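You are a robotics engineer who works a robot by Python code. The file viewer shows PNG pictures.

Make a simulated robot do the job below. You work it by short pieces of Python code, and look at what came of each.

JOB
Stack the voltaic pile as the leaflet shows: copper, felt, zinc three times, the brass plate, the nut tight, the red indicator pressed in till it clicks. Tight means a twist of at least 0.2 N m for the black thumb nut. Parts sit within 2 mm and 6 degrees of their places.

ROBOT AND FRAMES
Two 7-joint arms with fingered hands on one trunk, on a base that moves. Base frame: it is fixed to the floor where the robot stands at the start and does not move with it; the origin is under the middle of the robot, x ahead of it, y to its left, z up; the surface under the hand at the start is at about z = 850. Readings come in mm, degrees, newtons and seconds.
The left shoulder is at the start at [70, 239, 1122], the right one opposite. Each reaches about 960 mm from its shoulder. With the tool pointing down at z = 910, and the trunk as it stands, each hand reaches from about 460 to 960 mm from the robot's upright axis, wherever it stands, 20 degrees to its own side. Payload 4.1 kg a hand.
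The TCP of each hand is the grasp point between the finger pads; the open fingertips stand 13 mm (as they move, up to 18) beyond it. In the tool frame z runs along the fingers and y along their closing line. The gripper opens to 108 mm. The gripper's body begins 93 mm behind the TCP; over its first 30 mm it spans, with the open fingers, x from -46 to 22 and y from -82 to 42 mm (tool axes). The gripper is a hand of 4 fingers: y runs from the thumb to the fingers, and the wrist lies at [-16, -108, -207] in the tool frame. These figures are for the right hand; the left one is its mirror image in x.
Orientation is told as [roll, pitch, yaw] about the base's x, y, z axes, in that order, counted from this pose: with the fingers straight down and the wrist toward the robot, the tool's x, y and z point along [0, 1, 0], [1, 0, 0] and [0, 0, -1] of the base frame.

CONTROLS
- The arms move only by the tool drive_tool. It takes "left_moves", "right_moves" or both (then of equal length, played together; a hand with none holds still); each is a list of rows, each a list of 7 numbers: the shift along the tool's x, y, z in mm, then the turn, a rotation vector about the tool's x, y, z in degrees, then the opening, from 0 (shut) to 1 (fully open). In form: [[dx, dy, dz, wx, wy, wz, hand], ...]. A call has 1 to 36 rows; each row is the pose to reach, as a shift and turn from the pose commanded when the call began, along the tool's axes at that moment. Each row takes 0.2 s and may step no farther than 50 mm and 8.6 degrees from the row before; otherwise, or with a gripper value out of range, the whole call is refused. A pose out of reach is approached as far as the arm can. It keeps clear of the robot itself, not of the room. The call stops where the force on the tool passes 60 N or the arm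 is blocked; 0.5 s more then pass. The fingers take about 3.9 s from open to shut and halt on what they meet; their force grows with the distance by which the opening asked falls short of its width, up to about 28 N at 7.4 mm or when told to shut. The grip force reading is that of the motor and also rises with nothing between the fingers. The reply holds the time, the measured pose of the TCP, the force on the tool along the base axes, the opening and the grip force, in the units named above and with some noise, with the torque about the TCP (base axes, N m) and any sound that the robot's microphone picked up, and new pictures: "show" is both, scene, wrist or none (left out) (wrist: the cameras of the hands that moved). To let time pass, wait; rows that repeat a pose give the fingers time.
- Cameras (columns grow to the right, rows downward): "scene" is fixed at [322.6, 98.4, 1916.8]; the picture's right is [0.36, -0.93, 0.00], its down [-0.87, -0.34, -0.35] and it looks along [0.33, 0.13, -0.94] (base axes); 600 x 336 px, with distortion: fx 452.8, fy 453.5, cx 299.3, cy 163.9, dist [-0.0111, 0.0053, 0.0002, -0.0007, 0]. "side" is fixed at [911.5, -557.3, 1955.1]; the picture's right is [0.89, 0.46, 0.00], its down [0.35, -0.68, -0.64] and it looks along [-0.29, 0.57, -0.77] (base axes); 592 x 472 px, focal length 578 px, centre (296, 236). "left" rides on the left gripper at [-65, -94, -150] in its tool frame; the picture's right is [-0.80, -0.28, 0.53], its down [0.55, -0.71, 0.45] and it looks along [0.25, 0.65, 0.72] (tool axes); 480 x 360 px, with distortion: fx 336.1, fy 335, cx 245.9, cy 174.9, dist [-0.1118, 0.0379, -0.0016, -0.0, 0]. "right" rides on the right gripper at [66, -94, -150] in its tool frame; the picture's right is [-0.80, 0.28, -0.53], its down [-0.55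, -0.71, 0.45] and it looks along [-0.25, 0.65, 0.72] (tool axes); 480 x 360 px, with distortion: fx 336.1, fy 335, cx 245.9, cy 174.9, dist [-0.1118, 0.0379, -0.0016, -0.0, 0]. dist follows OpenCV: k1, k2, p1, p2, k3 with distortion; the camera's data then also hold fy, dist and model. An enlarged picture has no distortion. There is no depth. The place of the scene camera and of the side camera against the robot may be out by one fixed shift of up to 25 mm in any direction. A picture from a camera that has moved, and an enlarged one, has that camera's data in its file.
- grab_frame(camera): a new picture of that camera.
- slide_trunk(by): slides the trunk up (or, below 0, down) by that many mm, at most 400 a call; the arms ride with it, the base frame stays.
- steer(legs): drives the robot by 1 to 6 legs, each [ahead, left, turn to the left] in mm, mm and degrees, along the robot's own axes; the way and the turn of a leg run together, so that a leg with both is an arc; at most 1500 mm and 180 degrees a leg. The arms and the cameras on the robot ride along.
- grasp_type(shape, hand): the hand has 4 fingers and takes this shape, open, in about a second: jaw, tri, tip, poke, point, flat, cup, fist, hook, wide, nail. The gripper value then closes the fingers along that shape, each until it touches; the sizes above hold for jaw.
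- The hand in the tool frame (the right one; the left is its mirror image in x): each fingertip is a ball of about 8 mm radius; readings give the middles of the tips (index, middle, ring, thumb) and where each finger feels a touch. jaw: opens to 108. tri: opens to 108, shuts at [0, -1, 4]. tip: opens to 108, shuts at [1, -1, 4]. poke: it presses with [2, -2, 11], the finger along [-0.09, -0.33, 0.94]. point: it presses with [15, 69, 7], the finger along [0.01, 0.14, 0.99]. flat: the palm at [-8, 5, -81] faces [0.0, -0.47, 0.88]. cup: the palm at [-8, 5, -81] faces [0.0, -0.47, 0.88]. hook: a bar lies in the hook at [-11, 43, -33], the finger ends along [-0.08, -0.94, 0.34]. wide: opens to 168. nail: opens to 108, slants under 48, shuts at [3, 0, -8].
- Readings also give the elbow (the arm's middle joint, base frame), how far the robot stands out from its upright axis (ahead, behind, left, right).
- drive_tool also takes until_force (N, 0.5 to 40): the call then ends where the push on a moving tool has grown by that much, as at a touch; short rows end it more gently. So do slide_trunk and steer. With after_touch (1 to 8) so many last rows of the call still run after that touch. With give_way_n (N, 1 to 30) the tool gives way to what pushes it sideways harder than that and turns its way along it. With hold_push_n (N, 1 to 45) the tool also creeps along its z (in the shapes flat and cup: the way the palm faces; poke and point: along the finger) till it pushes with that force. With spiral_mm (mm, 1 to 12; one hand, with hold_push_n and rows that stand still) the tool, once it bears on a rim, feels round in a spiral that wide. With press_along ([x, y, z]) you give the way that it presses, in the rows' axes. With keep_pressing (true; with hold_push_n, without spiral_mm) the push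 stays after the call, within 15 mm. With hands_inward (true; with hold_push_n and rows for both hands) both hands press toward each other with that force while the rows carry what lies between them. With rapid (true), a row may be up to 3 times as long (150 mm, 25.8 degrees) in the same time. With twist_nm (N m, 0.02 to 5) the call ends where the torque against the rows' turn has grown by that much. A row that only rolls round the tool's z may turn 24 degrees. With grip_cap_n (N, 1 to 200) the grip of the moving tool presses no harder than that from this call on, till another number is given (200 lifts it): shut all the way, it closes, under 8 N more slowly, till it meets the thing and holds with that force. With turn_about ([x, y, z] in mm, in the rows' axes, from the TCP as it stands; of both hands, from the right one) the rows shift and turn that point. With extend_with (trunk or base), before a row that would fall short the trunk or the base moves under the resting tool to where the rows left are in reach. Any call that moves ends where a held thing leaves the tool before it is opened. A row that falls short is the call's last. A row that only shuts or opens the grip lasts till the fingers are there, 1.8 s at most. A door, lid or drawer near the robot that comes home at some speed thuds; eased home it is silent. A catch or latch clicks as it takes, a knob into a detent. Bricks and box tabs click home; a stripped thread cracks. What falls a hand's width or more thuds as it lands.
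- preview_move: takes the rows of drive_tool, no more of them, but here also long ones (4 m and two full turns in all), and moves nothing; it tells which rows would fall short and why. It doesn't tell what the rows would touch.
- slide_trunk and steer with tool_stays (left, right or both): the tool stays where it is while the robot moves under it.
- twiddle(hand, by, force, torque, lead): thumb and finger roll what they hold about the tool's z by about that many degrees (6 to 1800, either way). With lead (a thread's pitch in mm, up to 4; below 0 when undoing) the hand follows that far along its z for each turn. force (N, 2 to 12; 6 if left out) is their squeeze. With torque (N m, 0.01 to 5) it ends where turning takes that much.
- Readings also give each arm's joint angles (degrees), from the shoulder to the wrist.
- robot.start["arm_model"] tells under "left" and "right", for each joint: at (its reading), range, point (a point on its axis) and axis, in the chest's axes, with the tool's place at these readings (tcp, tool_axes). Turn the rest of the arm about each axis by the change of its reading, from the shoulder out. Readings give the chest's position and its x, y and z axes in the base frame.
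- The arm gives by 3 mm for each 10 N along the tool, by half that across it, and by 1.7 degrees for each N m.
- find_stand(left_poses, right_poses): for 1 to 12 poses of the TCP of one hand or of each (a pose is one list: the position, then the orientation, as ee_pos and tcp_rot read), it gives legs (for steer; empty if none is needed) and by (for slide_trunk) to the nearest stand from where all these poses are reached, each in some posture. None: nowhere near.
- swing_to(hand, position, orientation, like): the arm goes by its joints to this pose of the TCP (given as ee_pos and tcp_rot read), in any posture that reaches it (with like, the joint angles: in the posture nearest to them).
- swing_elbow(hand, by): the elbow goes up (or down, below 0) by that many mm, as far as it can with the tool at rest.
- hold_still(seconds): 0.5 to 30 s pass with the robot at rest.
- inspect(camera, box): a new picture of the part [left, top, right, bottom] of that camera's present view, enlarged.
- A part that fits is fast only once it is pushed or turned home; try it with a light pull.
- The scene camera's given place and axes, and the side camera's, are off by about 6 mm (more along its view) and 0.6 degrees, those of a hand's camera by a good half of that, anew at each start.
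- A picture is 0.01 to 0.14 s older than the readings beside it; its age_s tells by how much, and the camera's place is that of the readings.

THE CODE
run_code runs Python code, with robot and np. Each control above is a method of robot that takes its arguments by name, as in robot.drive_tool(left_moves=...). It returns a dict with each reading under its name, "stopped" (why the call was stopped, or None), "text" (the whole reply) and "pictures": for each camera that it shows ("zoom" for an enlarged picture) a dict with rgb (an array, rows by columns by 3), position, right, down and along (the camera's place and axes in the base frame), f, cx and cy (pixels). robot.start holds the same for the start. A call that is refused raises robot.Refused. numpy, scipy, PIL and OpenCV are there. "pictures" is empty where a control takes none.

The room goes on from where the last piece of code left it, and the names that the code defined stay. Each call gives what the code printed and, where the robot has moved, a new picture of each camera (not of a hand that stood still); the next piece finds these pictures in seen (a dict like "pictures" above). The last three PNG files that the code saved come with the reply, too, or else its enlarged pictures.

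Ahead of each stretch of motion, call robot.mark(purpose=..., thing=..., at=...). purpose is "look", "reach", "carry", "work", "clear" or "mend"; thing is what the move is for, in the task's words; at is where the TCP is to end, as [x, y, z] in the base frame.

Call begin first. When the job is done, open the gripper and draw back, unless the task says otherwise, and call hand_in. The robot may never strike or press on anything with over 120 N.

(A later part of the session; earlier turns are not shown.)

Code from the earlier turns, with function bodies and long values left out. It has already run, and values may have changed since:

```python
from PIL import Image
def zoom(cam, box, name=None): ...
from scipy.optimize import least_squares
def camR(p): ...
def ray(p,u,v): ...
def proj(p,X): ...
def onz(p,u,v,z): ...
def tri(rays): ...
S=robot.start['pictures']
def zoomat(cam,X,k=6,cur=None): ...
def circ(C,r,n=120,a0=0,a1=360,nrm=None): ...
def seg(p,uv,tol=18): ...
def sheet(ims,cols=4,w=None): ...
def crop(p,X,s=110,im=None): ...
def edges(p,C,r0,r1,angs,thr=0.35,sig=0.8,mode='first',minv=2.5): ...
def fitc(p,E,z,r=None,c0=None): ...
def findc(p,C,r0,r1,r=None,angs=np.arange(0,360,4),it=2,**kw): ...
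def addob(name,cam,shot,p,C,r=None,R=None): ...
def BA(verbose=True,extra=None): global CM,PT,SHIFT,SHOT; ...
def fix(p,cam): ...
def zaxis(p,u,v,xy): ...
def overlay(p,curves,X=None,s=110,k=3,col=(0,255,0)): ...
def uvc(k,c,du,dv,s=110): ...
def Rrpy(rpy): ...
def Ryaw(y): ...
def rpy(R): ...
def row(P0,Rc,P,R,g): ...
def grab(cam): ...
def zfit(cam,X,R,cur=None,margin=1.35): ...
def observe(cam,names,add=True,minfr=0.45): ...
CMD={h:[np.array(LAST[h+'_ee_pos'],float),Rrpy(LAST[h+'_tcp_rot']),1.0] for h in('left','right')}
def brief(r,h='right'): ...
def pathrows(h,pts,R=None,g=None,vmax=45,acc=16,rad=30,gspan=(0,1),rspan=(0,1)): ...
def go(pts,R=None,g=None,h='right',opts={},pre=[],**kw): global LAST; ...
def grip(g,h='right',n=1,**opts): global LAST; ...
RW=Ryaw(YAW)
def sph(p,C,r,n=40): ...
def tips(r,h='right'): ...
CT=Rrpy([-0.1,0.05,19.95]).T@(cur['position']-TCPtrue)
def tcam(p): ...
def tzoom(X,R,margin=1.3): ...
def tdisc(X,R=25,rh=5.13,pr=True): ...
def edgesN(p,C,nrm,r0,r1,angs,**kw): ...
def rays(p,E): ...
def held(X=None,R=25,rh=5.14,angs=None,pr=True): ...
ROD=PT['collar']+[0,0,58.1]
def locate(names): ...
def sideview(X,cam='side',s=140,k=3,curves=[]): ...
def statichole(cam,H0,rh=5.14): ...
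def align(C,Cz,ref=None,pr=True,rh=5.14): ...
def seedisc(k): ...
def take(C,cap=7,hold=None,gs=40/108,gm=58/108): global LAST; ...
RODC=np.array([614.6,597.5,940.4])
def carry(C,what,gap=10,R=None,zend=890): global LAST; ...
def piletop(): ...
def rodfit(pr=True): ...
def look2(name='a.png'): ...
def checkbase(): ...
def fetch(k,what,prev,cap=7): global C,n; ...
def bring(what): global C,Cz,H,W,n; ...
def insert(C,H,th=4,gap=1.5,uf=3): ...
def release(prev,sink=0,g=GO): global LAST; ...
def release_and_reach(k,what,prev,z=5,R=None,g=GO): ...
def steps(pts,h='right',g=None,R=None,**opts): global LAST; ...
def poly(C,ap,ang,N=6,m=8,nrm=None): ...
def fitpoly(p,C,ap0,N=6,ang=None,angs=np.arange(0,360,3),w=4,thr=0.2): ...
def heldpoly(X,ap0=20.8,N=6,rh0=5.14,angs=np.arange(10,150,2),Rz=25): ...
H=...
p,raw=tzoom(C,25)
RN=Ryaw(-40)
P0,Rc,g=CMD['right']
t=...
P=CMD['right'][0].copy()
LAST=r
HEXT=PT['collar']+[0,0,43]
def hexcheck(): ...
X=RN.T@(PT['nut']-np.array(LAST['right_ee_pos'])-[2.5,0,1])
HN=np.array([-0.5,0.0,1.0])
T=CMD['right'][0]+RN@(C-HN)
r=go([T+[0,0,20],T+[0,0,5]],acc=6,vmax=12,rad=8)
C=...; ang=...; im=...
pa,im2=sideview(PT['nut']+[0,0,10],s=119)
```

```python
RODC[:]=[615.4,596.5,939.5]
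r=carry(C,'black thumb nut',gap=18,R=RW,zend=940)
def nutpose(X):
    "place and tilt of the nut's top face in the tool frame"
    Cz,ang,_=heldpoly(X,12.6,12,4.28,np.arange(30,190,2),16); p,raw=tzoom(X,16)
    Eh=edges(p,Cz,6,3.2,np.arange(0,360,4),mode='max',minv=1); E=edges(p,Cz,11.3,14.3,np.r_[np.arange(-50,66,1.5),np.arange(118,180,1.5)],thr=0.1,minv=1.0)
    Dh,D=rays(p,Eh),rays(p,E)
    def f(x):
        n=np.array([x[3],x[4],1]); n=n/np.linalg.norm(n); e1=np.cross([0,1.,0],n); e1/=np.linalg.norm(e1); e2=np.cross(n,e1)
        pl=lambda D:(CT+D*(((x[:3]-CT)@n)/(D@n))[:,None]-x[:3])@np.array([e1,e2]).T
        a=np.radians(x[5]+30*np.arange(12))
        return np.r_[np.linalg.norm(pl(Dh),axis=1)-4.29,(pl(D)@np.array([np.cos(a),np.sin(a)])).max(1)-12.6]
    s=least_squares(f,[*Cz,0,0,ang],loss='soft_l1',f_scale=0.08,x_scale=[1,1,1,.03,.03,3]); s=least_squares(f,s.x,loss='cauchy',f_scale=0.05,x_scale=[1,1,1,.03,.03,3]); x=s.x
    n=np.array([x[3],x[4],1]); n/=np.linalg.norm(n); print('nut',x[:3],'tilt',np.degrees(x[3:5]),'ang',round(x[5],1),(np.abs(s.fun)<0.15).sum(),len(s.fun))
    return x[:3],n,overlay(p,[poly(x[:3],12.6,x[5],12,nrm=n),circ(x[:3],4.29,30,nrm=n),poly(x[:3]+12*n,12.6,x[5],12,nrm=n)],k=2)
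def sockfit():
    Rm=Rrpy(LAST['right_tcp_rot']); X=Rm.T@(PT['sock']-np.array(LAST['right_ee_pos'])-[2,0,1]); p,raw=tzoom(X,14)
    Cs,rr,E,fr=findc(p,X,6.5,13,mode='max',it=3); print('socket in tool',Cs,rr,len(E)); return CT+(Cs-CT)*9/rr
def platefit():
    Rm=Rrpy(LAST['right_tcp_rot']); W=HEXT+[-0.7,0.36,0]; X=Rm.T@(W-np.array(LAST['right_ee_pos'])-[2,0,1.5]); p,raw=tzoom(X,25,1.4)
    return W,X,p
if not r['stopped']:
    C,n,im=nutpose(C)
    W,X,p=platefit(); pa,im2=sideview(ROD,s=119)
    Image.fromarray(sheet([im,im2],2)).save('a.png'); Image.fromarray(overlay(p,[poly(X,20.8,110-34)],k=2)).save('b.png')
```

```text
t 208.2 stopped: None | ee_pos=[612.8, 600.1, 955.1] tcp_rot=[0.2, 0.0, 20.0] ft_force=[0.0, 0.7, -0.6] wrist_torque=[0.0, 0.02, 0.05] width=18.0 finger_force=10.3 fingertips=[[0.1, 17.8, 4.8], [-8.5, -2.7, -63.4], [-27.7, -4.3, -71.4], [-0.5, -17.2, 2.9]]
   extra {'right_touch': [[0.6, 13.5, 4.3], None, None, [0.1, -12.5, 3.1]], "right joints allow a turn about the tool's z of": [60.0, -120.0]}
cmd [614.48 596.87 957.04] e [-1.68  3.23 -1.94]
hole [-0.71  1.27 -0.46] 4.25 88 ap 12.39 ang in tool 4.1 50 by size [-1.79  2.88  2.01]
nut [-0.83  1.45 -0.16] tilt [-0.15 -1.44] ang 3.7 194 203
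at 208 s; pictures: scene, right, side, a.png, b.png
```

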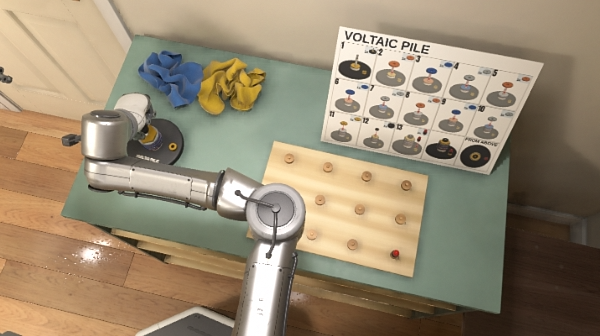

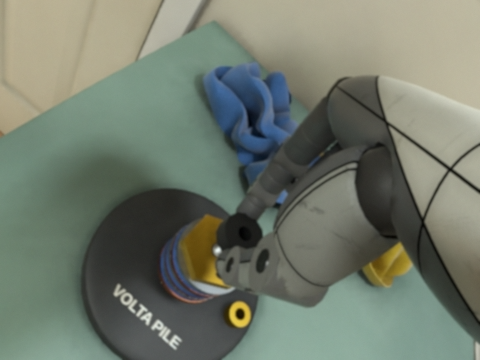

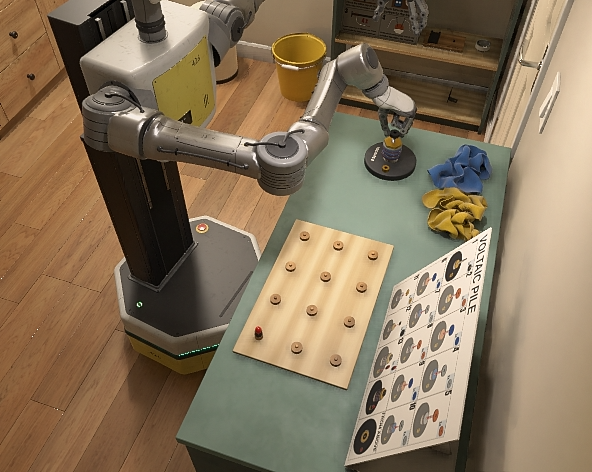

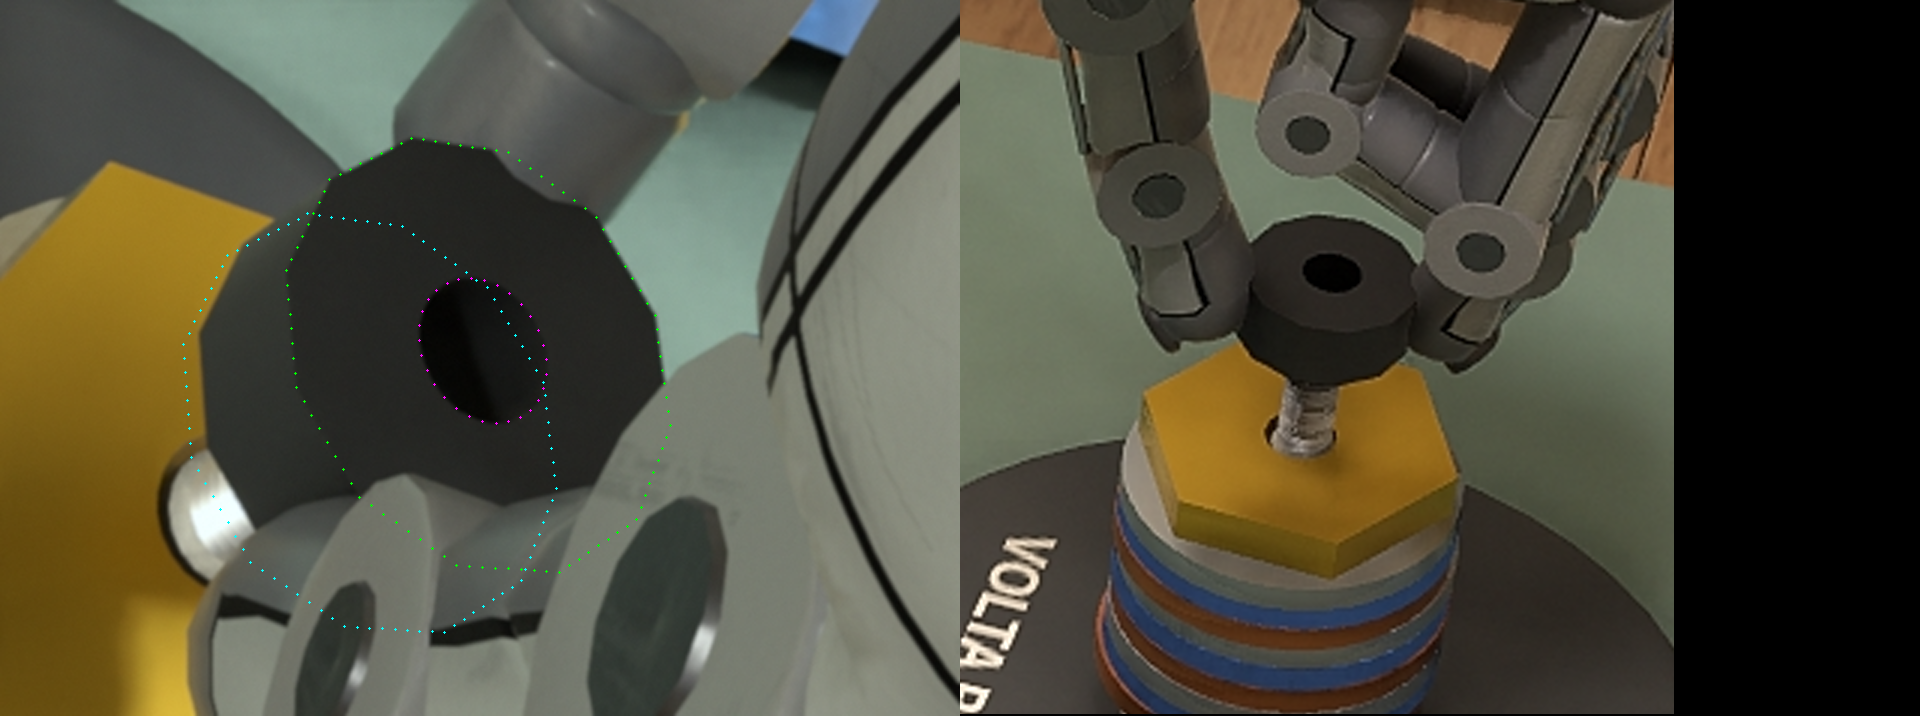

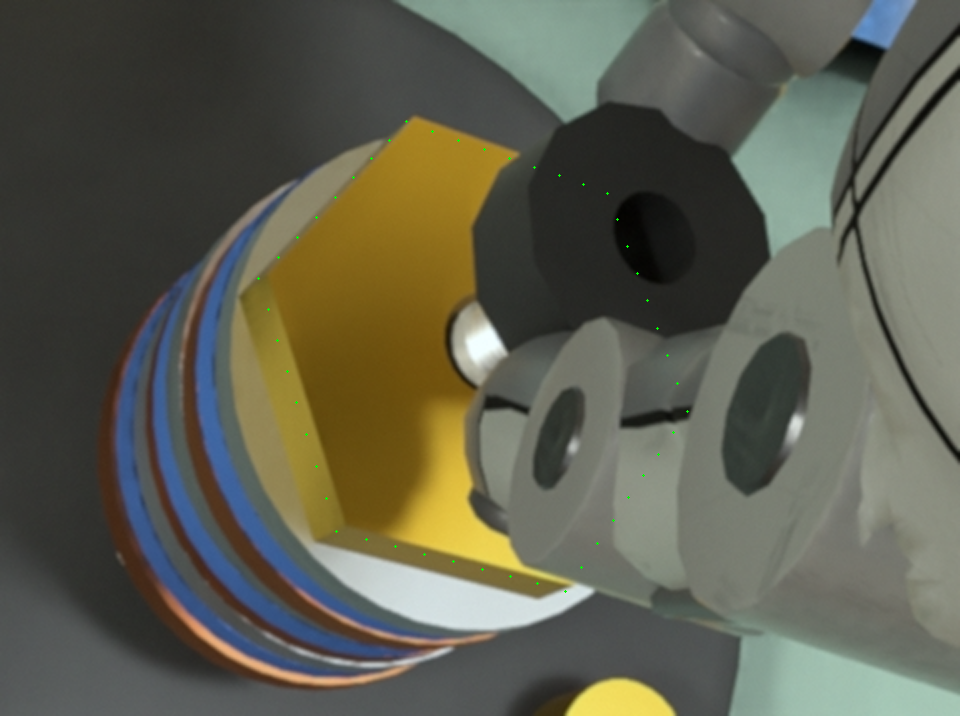

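```python
Cc,ap,a_,nE=fitpoly(p,X+[-0.5,0.8,0],20.8,ang=16,angs=np.arange(-90,75,2),w=1.5,thr=0.25); print(Cc,ap,a_,nE)
cor=np.array([[414,116],[268,275],[344,525]])/2
def f(x): return (proj(p,circ(x[:3],24.02,3,x[3],x[3]-180))-cor).ravel()
s=least_squares(f,[*X,46]); print(s.x,s.fun)
Cz=CT+(Cc-CT)*20.8/ap; print(Cz)
H=align(C,Cz,W,rh=4.27); H2=align(C,s.x[:3],W,rh=4.27); Cs=sockfit(); H3=align(C,Cs,PT['sock'],rh=4.27)
```

```text
[-1.39  0.88 30.42] 20.936750686176758 15.86364972561377 74
[-1.14  0.6  30.07 46.04] [ 0.    0.58 -0.51 -0.71  0.49  0.17]
[-0.96  0.25 29.25]
hand [ 0.41  0.8  14.31] side [-0.42  2.05 14.31] 4.2 90 fused [-0.15  1.01 15.12]
hand [ 0.03  0.84 15.13] side [-0.12  1.02 15.13] 4.22 90 fused [-0.07  0.87 15.25]
socket in tool [-52.56 -11.58  76.73] 9.095268215254588 90
hand [ 1.1   0.25 12.61] side [-0.9   3.99 12.61] 4.21 90 fused [-0.21  0.95 14.9 ]
at 208 s; pictures: 424_zoom.png, 425_zoom.png, 426_zoom.png
```

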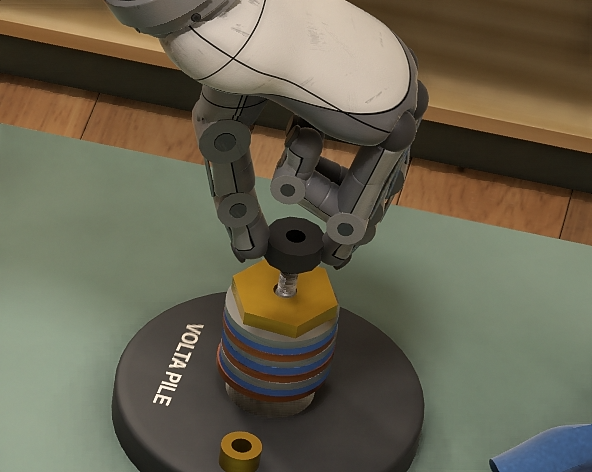

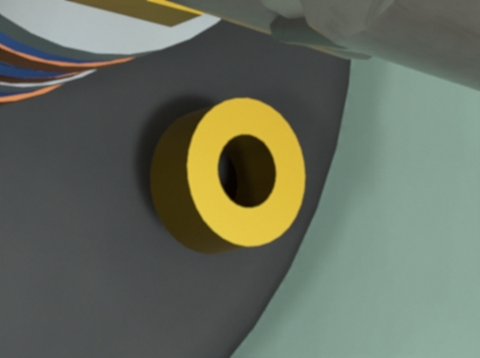

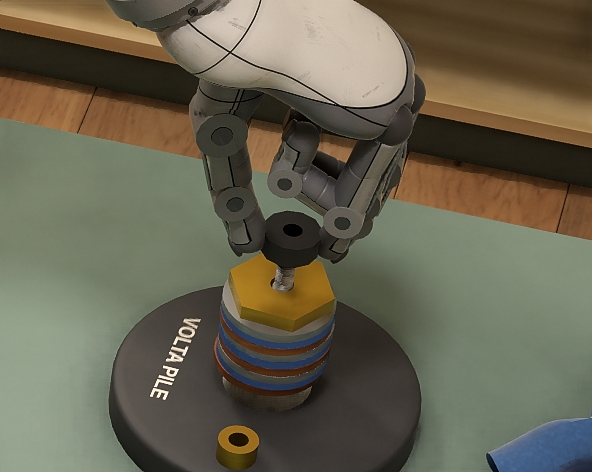

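```python
P=CMD['right'][0].copy(); T=P+[0.3,-0.75,-15.15]
r=steps([T+[0,0,z] for z in (14,13,12,11,10,9,8,7,6,5,4,3)],until_force=2.0)
def nutstate(name='a.png'):
    global C,n,H
    C,n,im=nutpose(C); W,X,p=platefit()
    Cc,ap,a_,nE=fitpoly(p,X+[-0.5,0.8,0],20.8,ang=110-34-60,angs=np.arange(-70,70,2),w=2,thr=0.25); Cz=CT+(Cc-CT)*20.87/ap; print('plate',Cz,round(a_,1),nE)
    H=align(C,Cz,W,rh=4.27); pa,im2=sideview(ROD,s=119); Image.fromarray(sheet([im,im2],2)).save(name)
nutstate()
```

```text
t 210.2 stopped: stopped in row 7 (right hand): the force on the tool changed by as much as was asked; the commanded pose now lies on the row's line, as far along as the tool got | ee_pos=[612.2, 597.9, 950.2] tcp_rot=[0.2, 0.0, 19.9] ft_force=[1.9, 0.7, -0.7] wrist_torque=[-0.01, -0.01, 0.0] width=19.6 finger_force=9.2 fingertips=[[1.2, 17.6, 4.1], [-8.5, -2.7, -63.4], [-27.7, -4.3, -71.4], [0.2, -17.4, 2.7]]
   extra {'right_touch': [[0.6, 12.7, 3.8], None, None, [-0.7, -10.6, 2.6]], "right joints allow a turn about the tool's z of": [60.0, -120.0], 'stopped in row 7 (right hand)': "the force on the tool changed by as much as was asked; the commanded pose now lies on the row's line, as far along as the tool got"}
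hole [-0.44  1.55 -0.16] 4.3 90 ap 12.61 ang in tool 1.8 52 by size [-0.39  1.49 -0.26]
nut [-0.29  1.35 -0.45] tilt [-0.82 -0.33] ang 1.9 195 206
plate [-0.14  1.73 25.89] 15.9 59
hand [-0.97  0.   11.24] side [-0.69 -0.2  11.24] 4.18 90 fused [-0.77 -0.01 11.05]
at 210 s; pictures: scene, right, side, a.png
```

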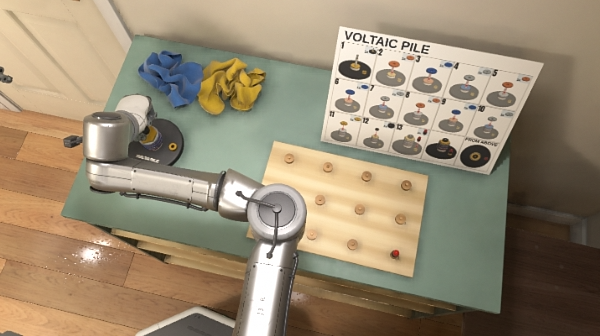

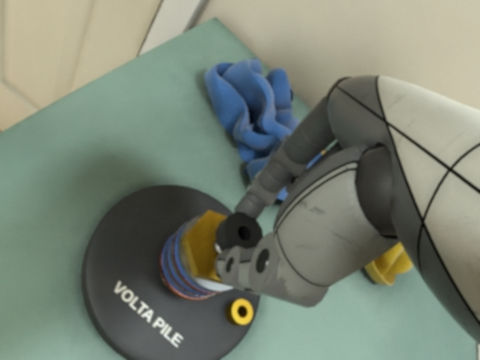

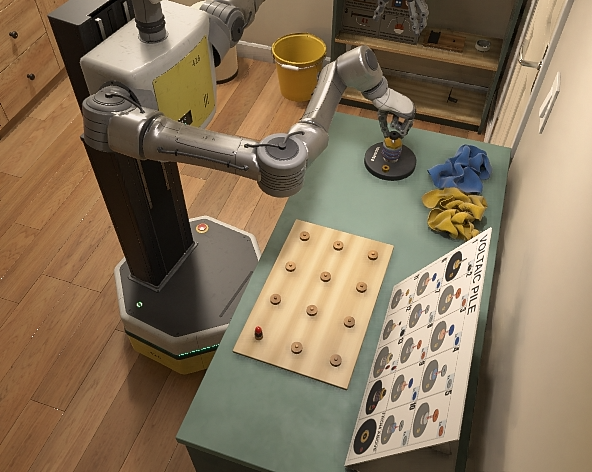

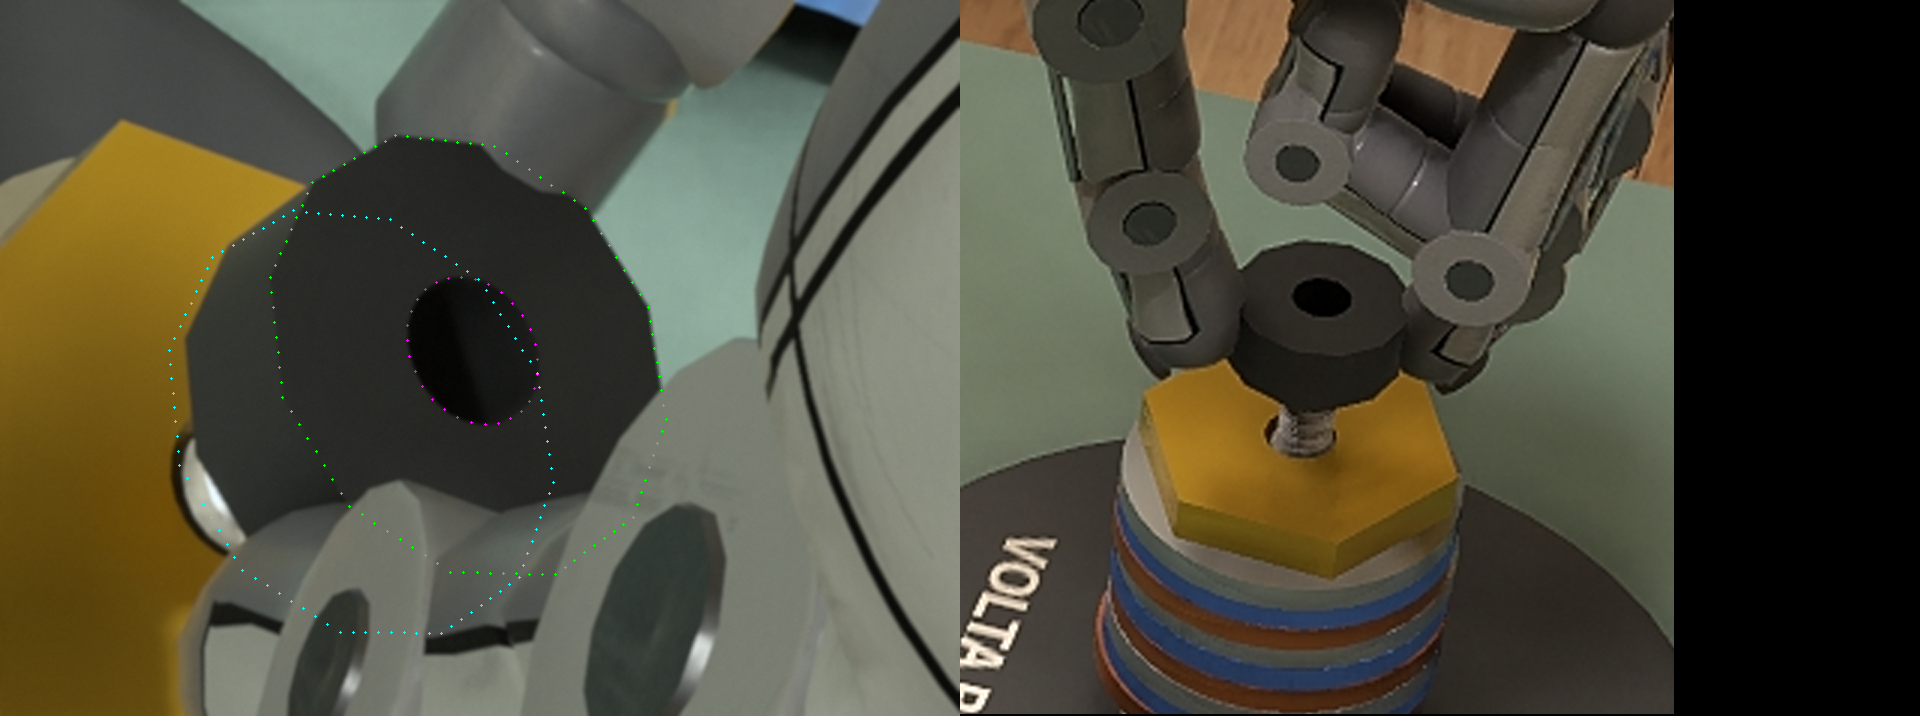

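```python
robot.mark(purpose='work',thing='black thumb nut',at=[613,598,938])
P=CMD['right'][0].copy(); T=P+[0.9,0.25,0]
r=steps([T-[0,0,z] for z in (0.2,0.6,1,1,1,1)],hold_push_n=3.5); print(r['text'][-300:])
nutstate()
```

```text
t 211.9 stopped: None | ee_pos=[612.8, 598.6, 942.2] tcp_rot=[0.2, -0.1, 20.0] ft_force=[0.6, 0.8, 2.5] wrist_torque=[0.02, -0.03, 0.02] width=20.0 finger_force=10.1 fingertips=[[1.2, 17.6, 4.1], [-8.5, -2.7, -63.4], [-27.7, -4.3, -71.4], [0.6, -17.9, 3.2]]
   extra {'left_mean force': [-0.03, 0.25, -0.08], 'right_mean force': [1.04, 0.71, 1.52], 'right_touch': [[-0.4, 12.8, 3.4], None, None, [-0.4, -11.7, 3.2]], "right joints allow a turn about the tool's z of": [60.0, -120.0]}
llow a turn about the tool's z of: [60.0, -120.0]
trunk travel left (down, up): [-628.0, 312.0]
robot x, y, heading: [25.3, 363.5, -0.6]
stands out: [642.0, 289.0, 697.0, 308.0]
chest position: [24.9, 370.1, 1120.5]
chest axes: [[1.0, -0.0073, -0.0032], [0.0073, 1.0, -0.0027], [0.0032, 0.0027, 1.0]]
hole [-0.42  1.69 -0.45] 4.27 38 ap 12.71 ang in tool 2.2 56 by size [ 0.13  0.86 -1.71]
nut [-0.25  1.41 -0.96] tilt [-0.41  0.13] ang 1.9 171 204
plate [ 0.34  0.9  17.55] 15.7 65
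hand [-0.03 -0.1   3.4 ] side [ 0.   -0.04  3.4 ] 4.21 84 fused [-0.   -0.08  3.42]
at 212 s; pictures: scene, right, side, a.png
```

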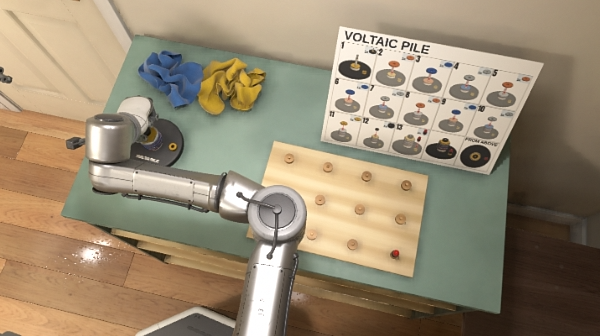

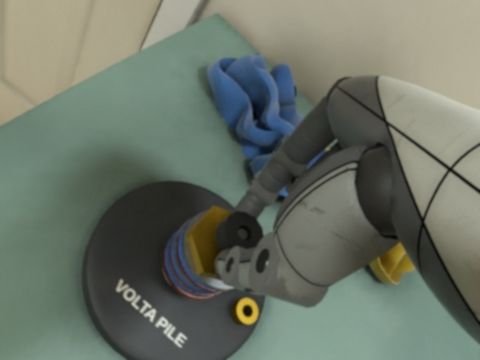

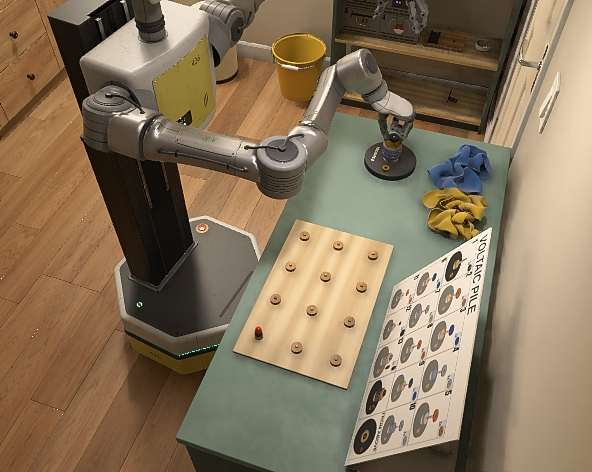

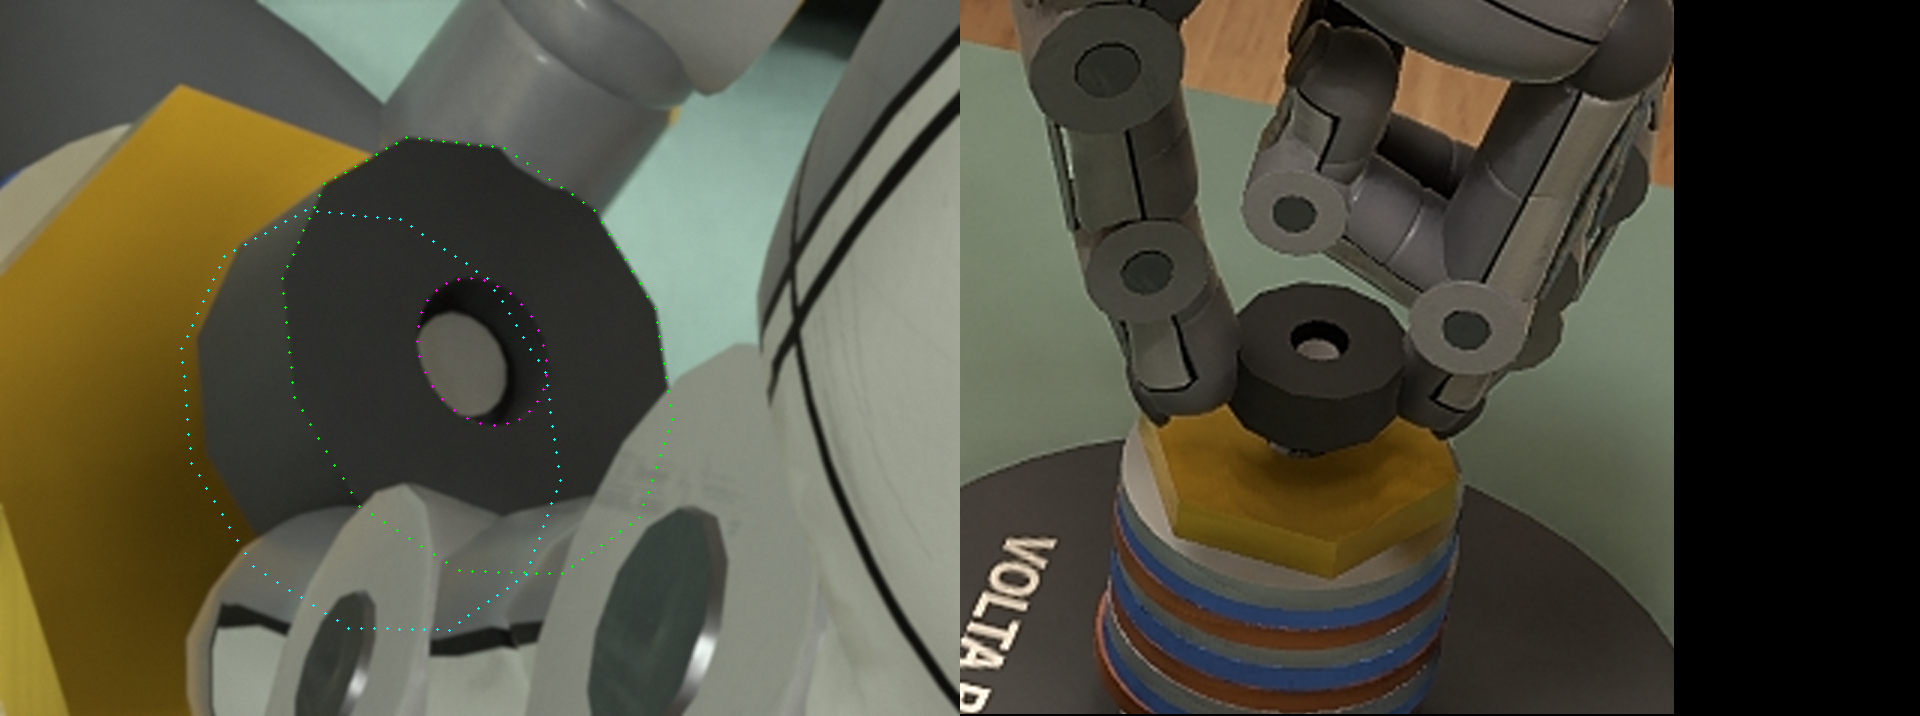

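```python
CMD['right'][0][2]=943.5
r=robot.twiddle(hand='right',by=360,force=6,torque=0.1,lead=1.25); LAST=r; brief(r)
def nutheight(pr=True):
    p=fix(zoomat('side',ROD,cur=fix(S['side'],'side')),'side'); best=None
    for z in np.arange(-5,5.1,2):
        try: Cn,ap,a,nE=fitpoly(p,ROD+[0,0,z],12.58,12,w=1.2,thr=0.1,angs=np.arange(0,360,4))
        except Exception: continue
        if abs(ap-12.58)<0.25 and (best is None or nE>best[3]): best=(Cn,ap,a,nE)
    Cn,ap,a,nE=best; X,e=tri([ray(p,*proj(p,Cn)),(ROD,np.array([0,0,1.]))])
    if pr: print('nut top over rod top %.2f'%(X[2]-ROD[2]),'miss',e[0]*2,'angle %.1f'%a,'ap %.2f'%ap,nE)
    return X[2]-ROD[2],a
def view2(name='a.png'):
    p,raw=tzoom(np.array([0,0,6.]),22); pa,im2=sideview(ROD-[0,0,8],s=119); Image.fromarray(sheet([overlay(p,[],k=2),im2],2)).save(name)
view2(); nutheight()
```

```text
t 251.8 stopped: None | ee_pos=[614.5, 598.4, 940.0] tcp_rot=[0.6, 0.2, 19.9] ft_force=[-0.1, -0.6, -0.5] wrist_torque=[-0.03, -0.01, 0.03] width=49.2 finger_force=0.1 fingertips=[[0.6, 32.3, 4.9], [-9.3, -3.6, -50.6], [-26.4, -8.5, -59.8], [-3.5, -34.0, 3.3]]
   extra {'left_mean force': [-0.18, 0.08, 0.11], 'right_mean force': [0.12, -0.2, 0.19], 'fingers rolled': 360.0, 'strokes': 5}
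nut top over rod top 2.26 miss 0.0 angle 26.1 ap 12.54 56
at 252 s; pictures: scene, right, side, a.png
```

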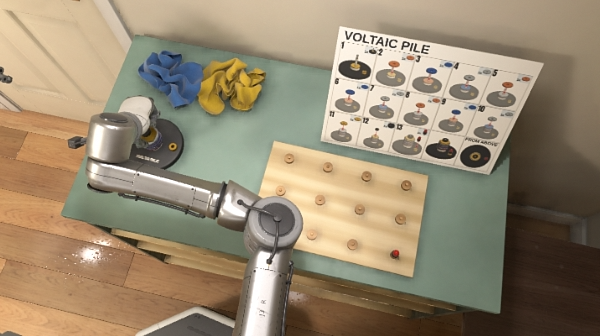

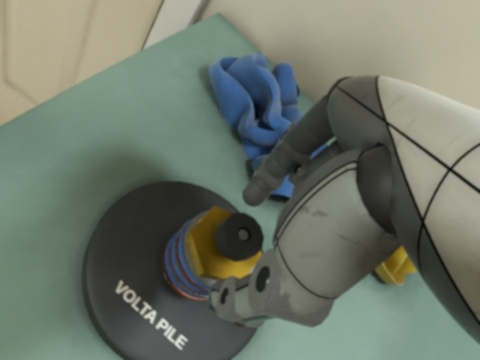

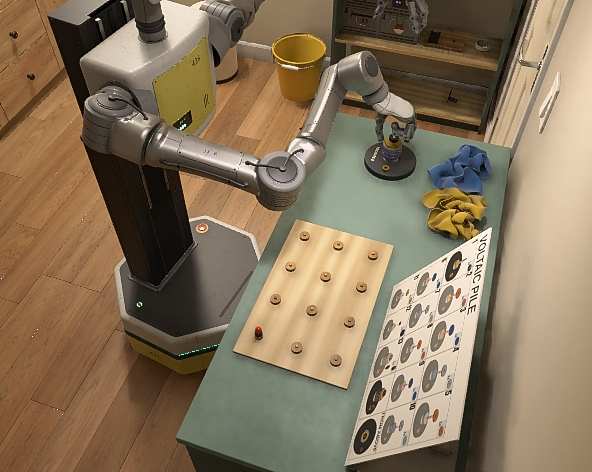

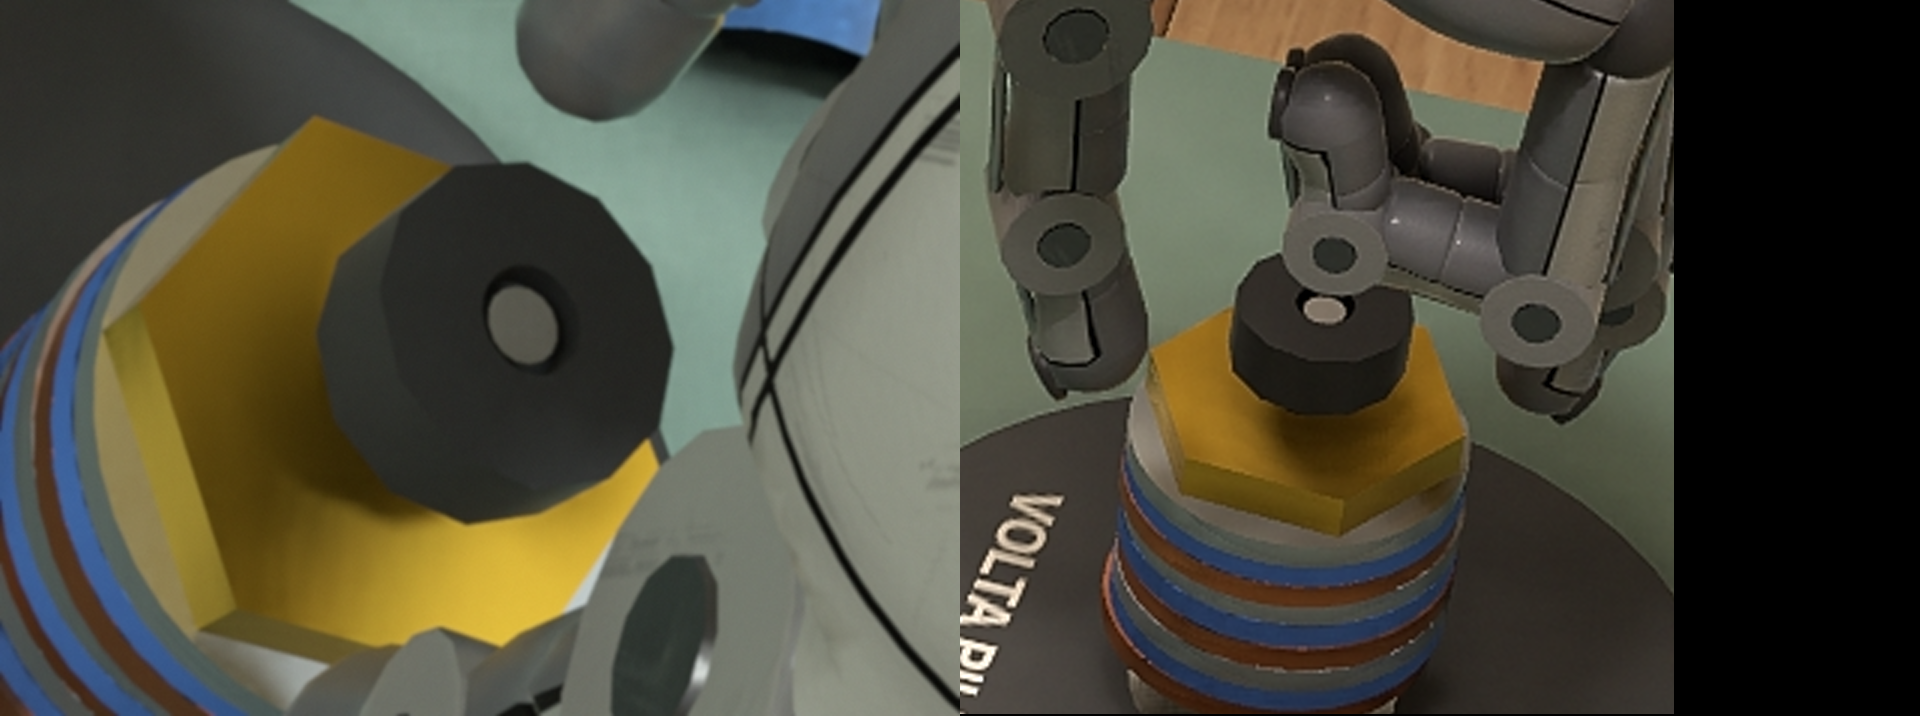

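```python
print(r['text'][-900:])
C,n,im=nutpose(np.array([0,0,-2.])); checkbase()
P0=np.array(LAST['right_ee_pos']); Rc=Rrpy(LAST['right_tcp_rot'])
for a in (-100,-80,-60,40,55):
    print(a,robot.preview_move(right_moves=[[0,0,0,0,0,a,0.4]])['text'][:200])
```

```text
: [[-9.4, 60.6, 3.9], [9.9, 62.2, 3.5], [28.1, 62.0, 0.0], [7.1, -61.1, 2.5]]
left_joint angles: [-0.7, 93.1, 31.9, 127.9, 88.4, -83.8, 39.5]
left_elbow: [122.5, 985.3, 1157.6]
right_ee_pos: [614.5, 598.4, 940.0]
right_tcp_rot: [0.6, 0.2, 19.9]
right_ft_force: [-0.1, -0.6, -0.5]
right_mean force: [0.12, -0.2, 0.19]
right_wrist_torque: [-0.03, -0.01, 0.03]
right_width: 49.2
right_finger_force: 0.1
right_shape: tip
right_fingertips: [[0.6, 32.3, 4.9], [-9.3, -3.6, -50.6], [-26.4, -8.5, -59.8], [-3.5, -34.0, 3.3]]
right_joint angles: [79.9, 5.7, -64.6, 92.5, 41.5, -90.6, 74.7]
right_elbow: [478.1, 211.7, 1058.3]
trunk travel left (down, up): [-628.0, 312.0]
robot x, y, heading: [25.3, 363.5, -0.6]
stands out: [645.0, 289.0, 697.0, 311.0]
chest position: [25.0, 370.1, 1120.1]
chest axes: [[1.0, -0.0073, -0.0034], [0.0073, 1.0, -0.0027], [0.0034, 0.0027, 1.0]]
fingers rolled: 360.0
strokes: 5
hole [ 0.1   0.03 -2.  ] 4.19 80 ap 12.52 ang in tool 23.1 78 by size [-0.33  0.67 -1.02]
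nut [ 0.15 -0.13 -1.97] tilt [-1.11  0.09] ang 24.1 155 210
side socket moved [ 0.03 -0.01] 90
scene socket moved [0.   0.01] 90
pile top [-0.65 -0.61 36.  ] 41
-100 every row is in reach
right fingertips at the last pose, as now bent (base frame): [[598.0, 626.0, 935.0], [624.0, 599.0, 991.0], [642.0, 604.0, 1000.0], [634.0, 570.0, 936.0]]
-80 every row is in reach
right fingertips at the last pose, as now bent (base frame): [[609.0, 630.0, 935.0], [624.0, 595.0, 991.0], [642.0, 595.0, 1000.0], [623.0, 565.0, 936.0]]
-60 every row is in reach
right fingertips at the last pose, as now bent (base frame): [[620.0, 630.0, 935.0], [623.0, 592.0, 991.0], [640.0, 585.0, 999.0], [611.0, 564.0, 936.0]]
40 every row is in reach
right fingertips at the last pose, as now bent (base frame): [[644.0, 587.0, 934.0], [607.0, 591.0, 991.0], [598.0, 575.0, 1000.0], [581.0, 607.0, 937.0]]
55 every row is in reach
right fingertips at the last pose, as now bent (base frame): [[640.0, 580.0, 934.0], [606.0, 593.0, 991.0], [592.0, 580.0, 1000.0], [585.0, 615.0, 937.0]]
at 252 s; pictures: scene, side, 448_zoom.png, 449_zoom.png, 450_zoom.png
```

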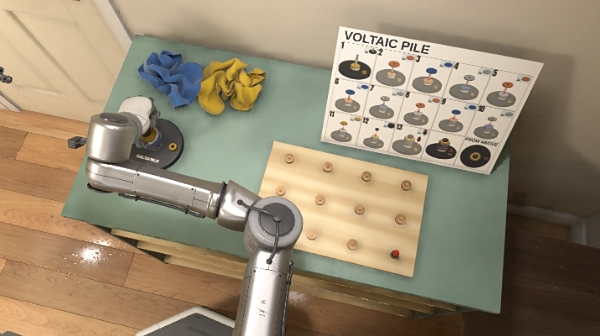

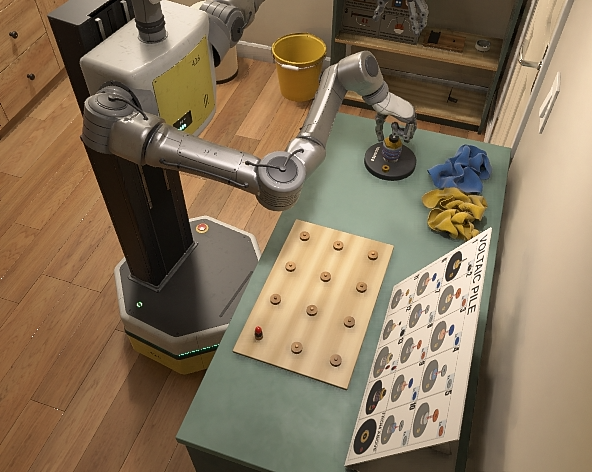

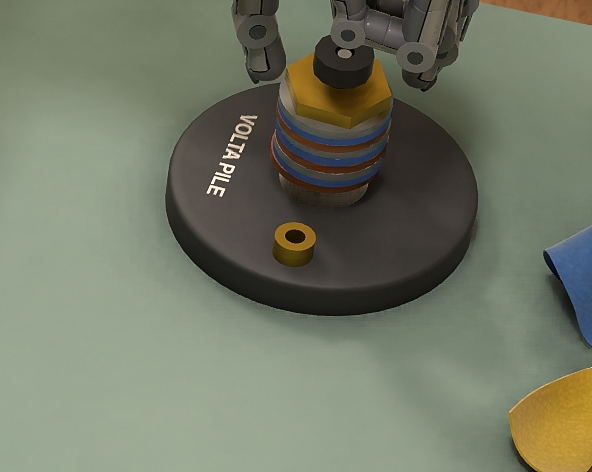

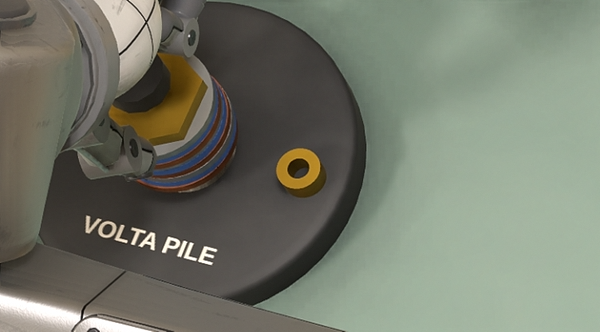

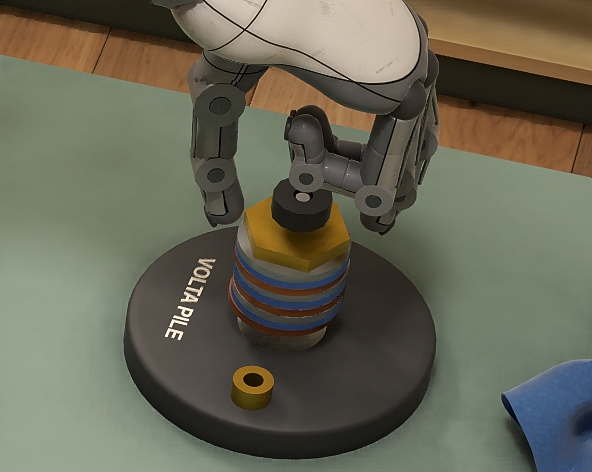

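```python
r=robot.twiddle(hand='right',by=1080,force=6,torque=0.1,lead=0.5); LAST=r; brief(r)
view2(); nutheight(); C,n,im=nutpose(np.array([0,0,0.])); checkbase()
```

```text
t 315.5 stopped: None | ee_pos=[614.7, 597.8, 939.1] tcp_rot=[0.3, -0.1, -19.7] ft_force=[0.0, 0.0, -0.4] wrist_torque=[0.02, 0.0, -0.01] width=76.2 finger_force=0.0 fingertips=[[0.0, 46.0, 4.2], [-9.3, -3.6, -50.6], [-26.7, -7.0, -59.8], [-5.0, -46.2, 2.2]]
   extra {'left_mean force': [0.0, -0.02, 0.06], 'right_mean force': [0.39, -0.36, 0.05], 'fingers rolled': 580.0, 'strokes': 7}
Traceback (most recent call last):
  File "code73", line 3, in <module>
    view2(); nutheight(); C,n,im=nutpose(np.array([0,0,0.])); checkbase()
             ~~~~~~~~~^^
  File "code71", line 10, in nutheight
    Cn,ap,a,nE=best; X,e=tri([ray(p,*proj(p,Cn)),(ROD,np.array([0,0,1.]))])
    ^^^^^^^^^^
TypeError: cannot unpack non-iterable NoneType object
at 315 s; pictures: scene, right, side, a.png
```

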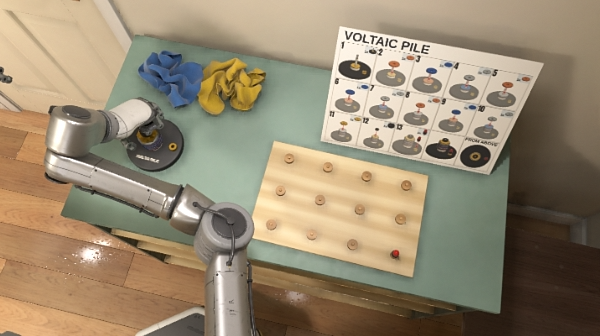

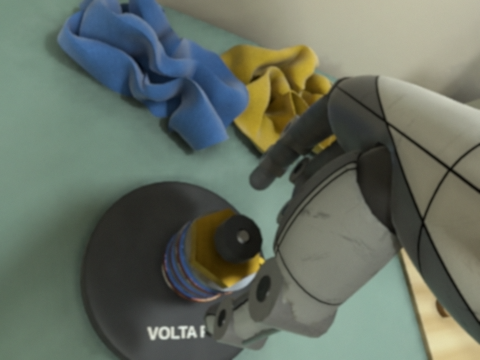

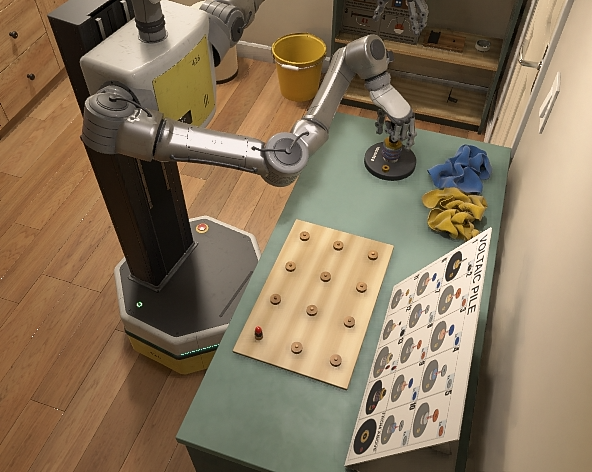

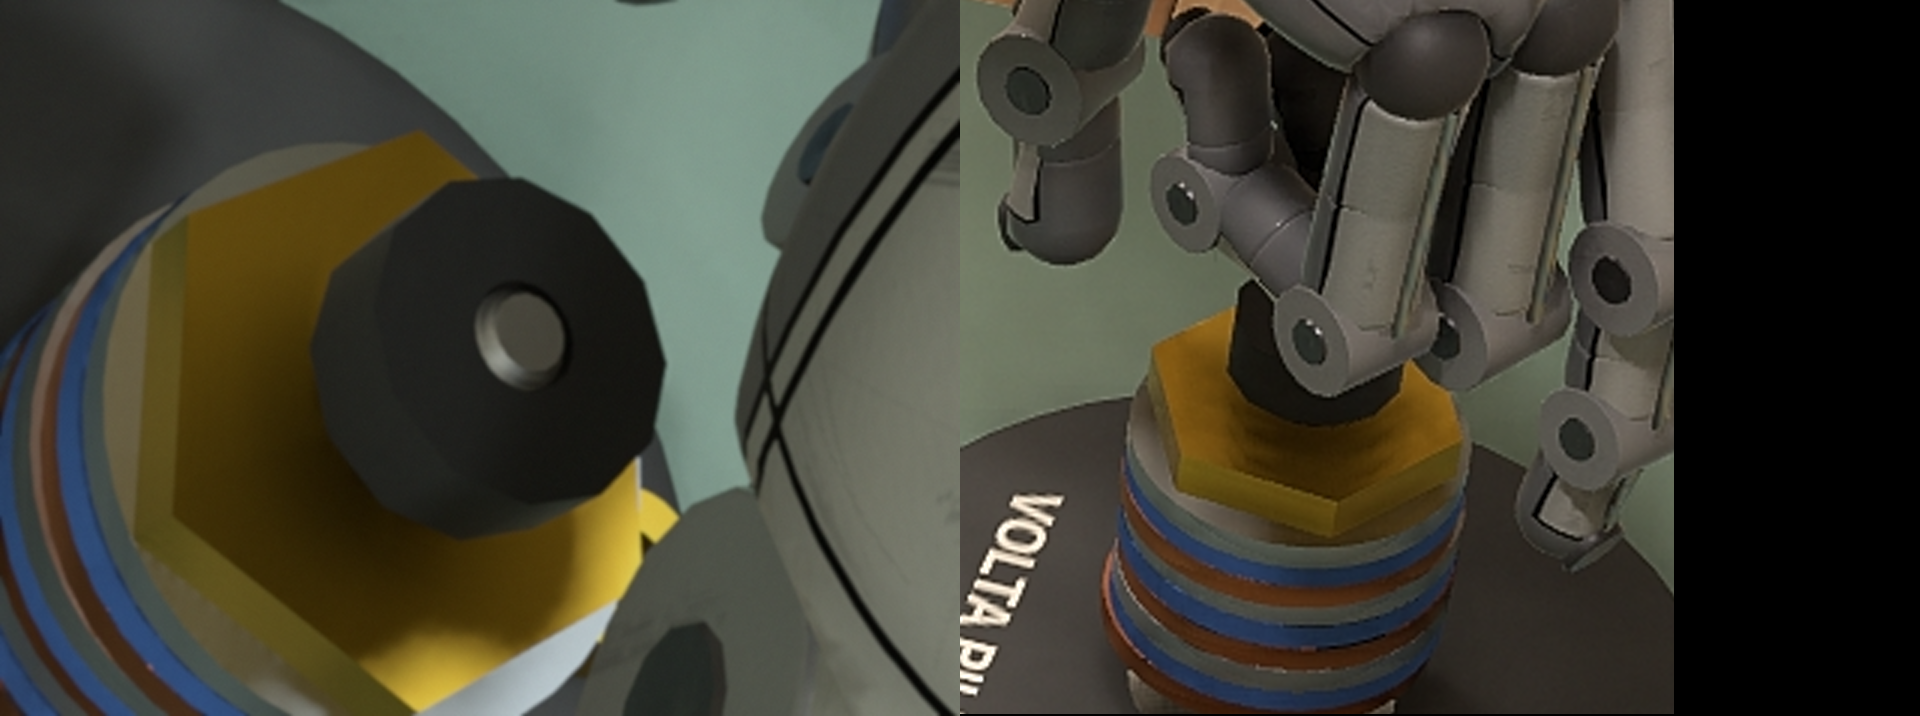

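```python
print(r['text'])
def nutrel():
    global C
    C,n,im=nutpose(np.array([0,0,-0.5])); W,X,p=platefit(); yaw=LAST['right_tcp_rot'][2]
    X=np.array([C[0],C[1],X[2]])+Rrpy(LAST['right_tcp_rot']).T@np.array([-0.7,0.36,0])
    Cc,ap,a_,nE=fitpoly(p,X,20.8,ang=(yaw+90-34)%60,angs=np.arange(-90,80,2),w=2,thr=0.25); Cz=CT+(Cc-CT)*20.87/ap
    print('plate',Cc,Cz,'world angle %.1f'%((yaw+90-a_)%60),nE,'nut top over plate %.1f'%(Cz[2]-C[2]))
    return im,overlay(p,[poly(Cc,ap,a_)],k=2)
im,im2=nutrel(); checkbase(); pa,im3=sideview(ROD-[0,0,10],'scene',s=119)
Image.fromarray(sheet([im,im2],2)).save('a.png'); Image.fromarray(im3).save('b.png')
```

```text
t: 315.5
left_ee_pos: [504.7, 835.5, 1108.2]
left_tcp_rot: [-0.1, 0.2, -0.5]
left_ft_force: [-0.5, 1.0, -0.1]
left_mean force: [0.0, -0.02, 0.06]
left_wrist_torque: [0.01, 0.01, -0.03]
left_width: 107.6
left_finger_force: 0.1
left_shape: jaw
left_fingertips: [[-9.4, 60.6, 3.9], [9.9, 62.2, 3.5], [28.1, 62.0, 0.0], [7.1, -61.1, 2.5]]
left_joint angles: [-0.7, 93.2, 31.8, 127.9, 88.3, -83.7, 39.6]
left_elbow: [121.6, 982.8, 1160.0]
right_ee_pos: [614.7, 597.8, 939.1]
right_tcp_rot: [0.3, -0.1, -19.7]
right_ft_force: [0.0, 0.0, -0.4]
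right_mean force: [0.39, -0.36, 0.05]
right_wrist_torque: [0.02, 0.0, -0.01]
right_width: 76.2
right_finger_force: 0.0
right_shape: tip
right_fingertips: [[0.0, 46.0, 4.2], [-9.3, -3.6, -50.6], [-26.7, -7.0, -59.8], [-5.0, -46.2, 2.2]]
right_joint angles: [78.3, -9.4, -57.7, 76.8, 28.5, -115.6, 98.7]
right_elbow: [440.1, 299.2, 1030.6]
trunk travel left (down, up): [-628.0, 312.0]
robot x, y, heading: [25.3, 363.5, -0.6]
stands out: [654.0, 289.0, 697.0, 320.0]
chest position: [24.9, 370.5, 1120.5]
chest axes: [[1.0, -0.0073, -0.0032], [0.0073, 1.0, -0.0031], [0.0033, 0.0031, 1.0]]
fingers rolled: 580.0
strokes: 7
hole [-0.34 -0.73 -0.5 ] 4.3 71 ap 12.7 ang in tool 23.8 75 by size [ 0.19 -1.52 -1.72]
nut [ 0.02 -1.35 -1.46] tilt [-0.3  -0.07] ang 23.8 154 210
plate [ 0.04 -1.88 14.42] [-0.41 -1.23 15.55] world angle 31.6 83 nut top over plate 17.0
side socket moved [ 0.01 -0.04] 90
scene socket moved [-0.02 -0.02] 90
pile top [-0.57 -0.67 36.  ] 33
at 315 s; pictures: a.png, b.png
```

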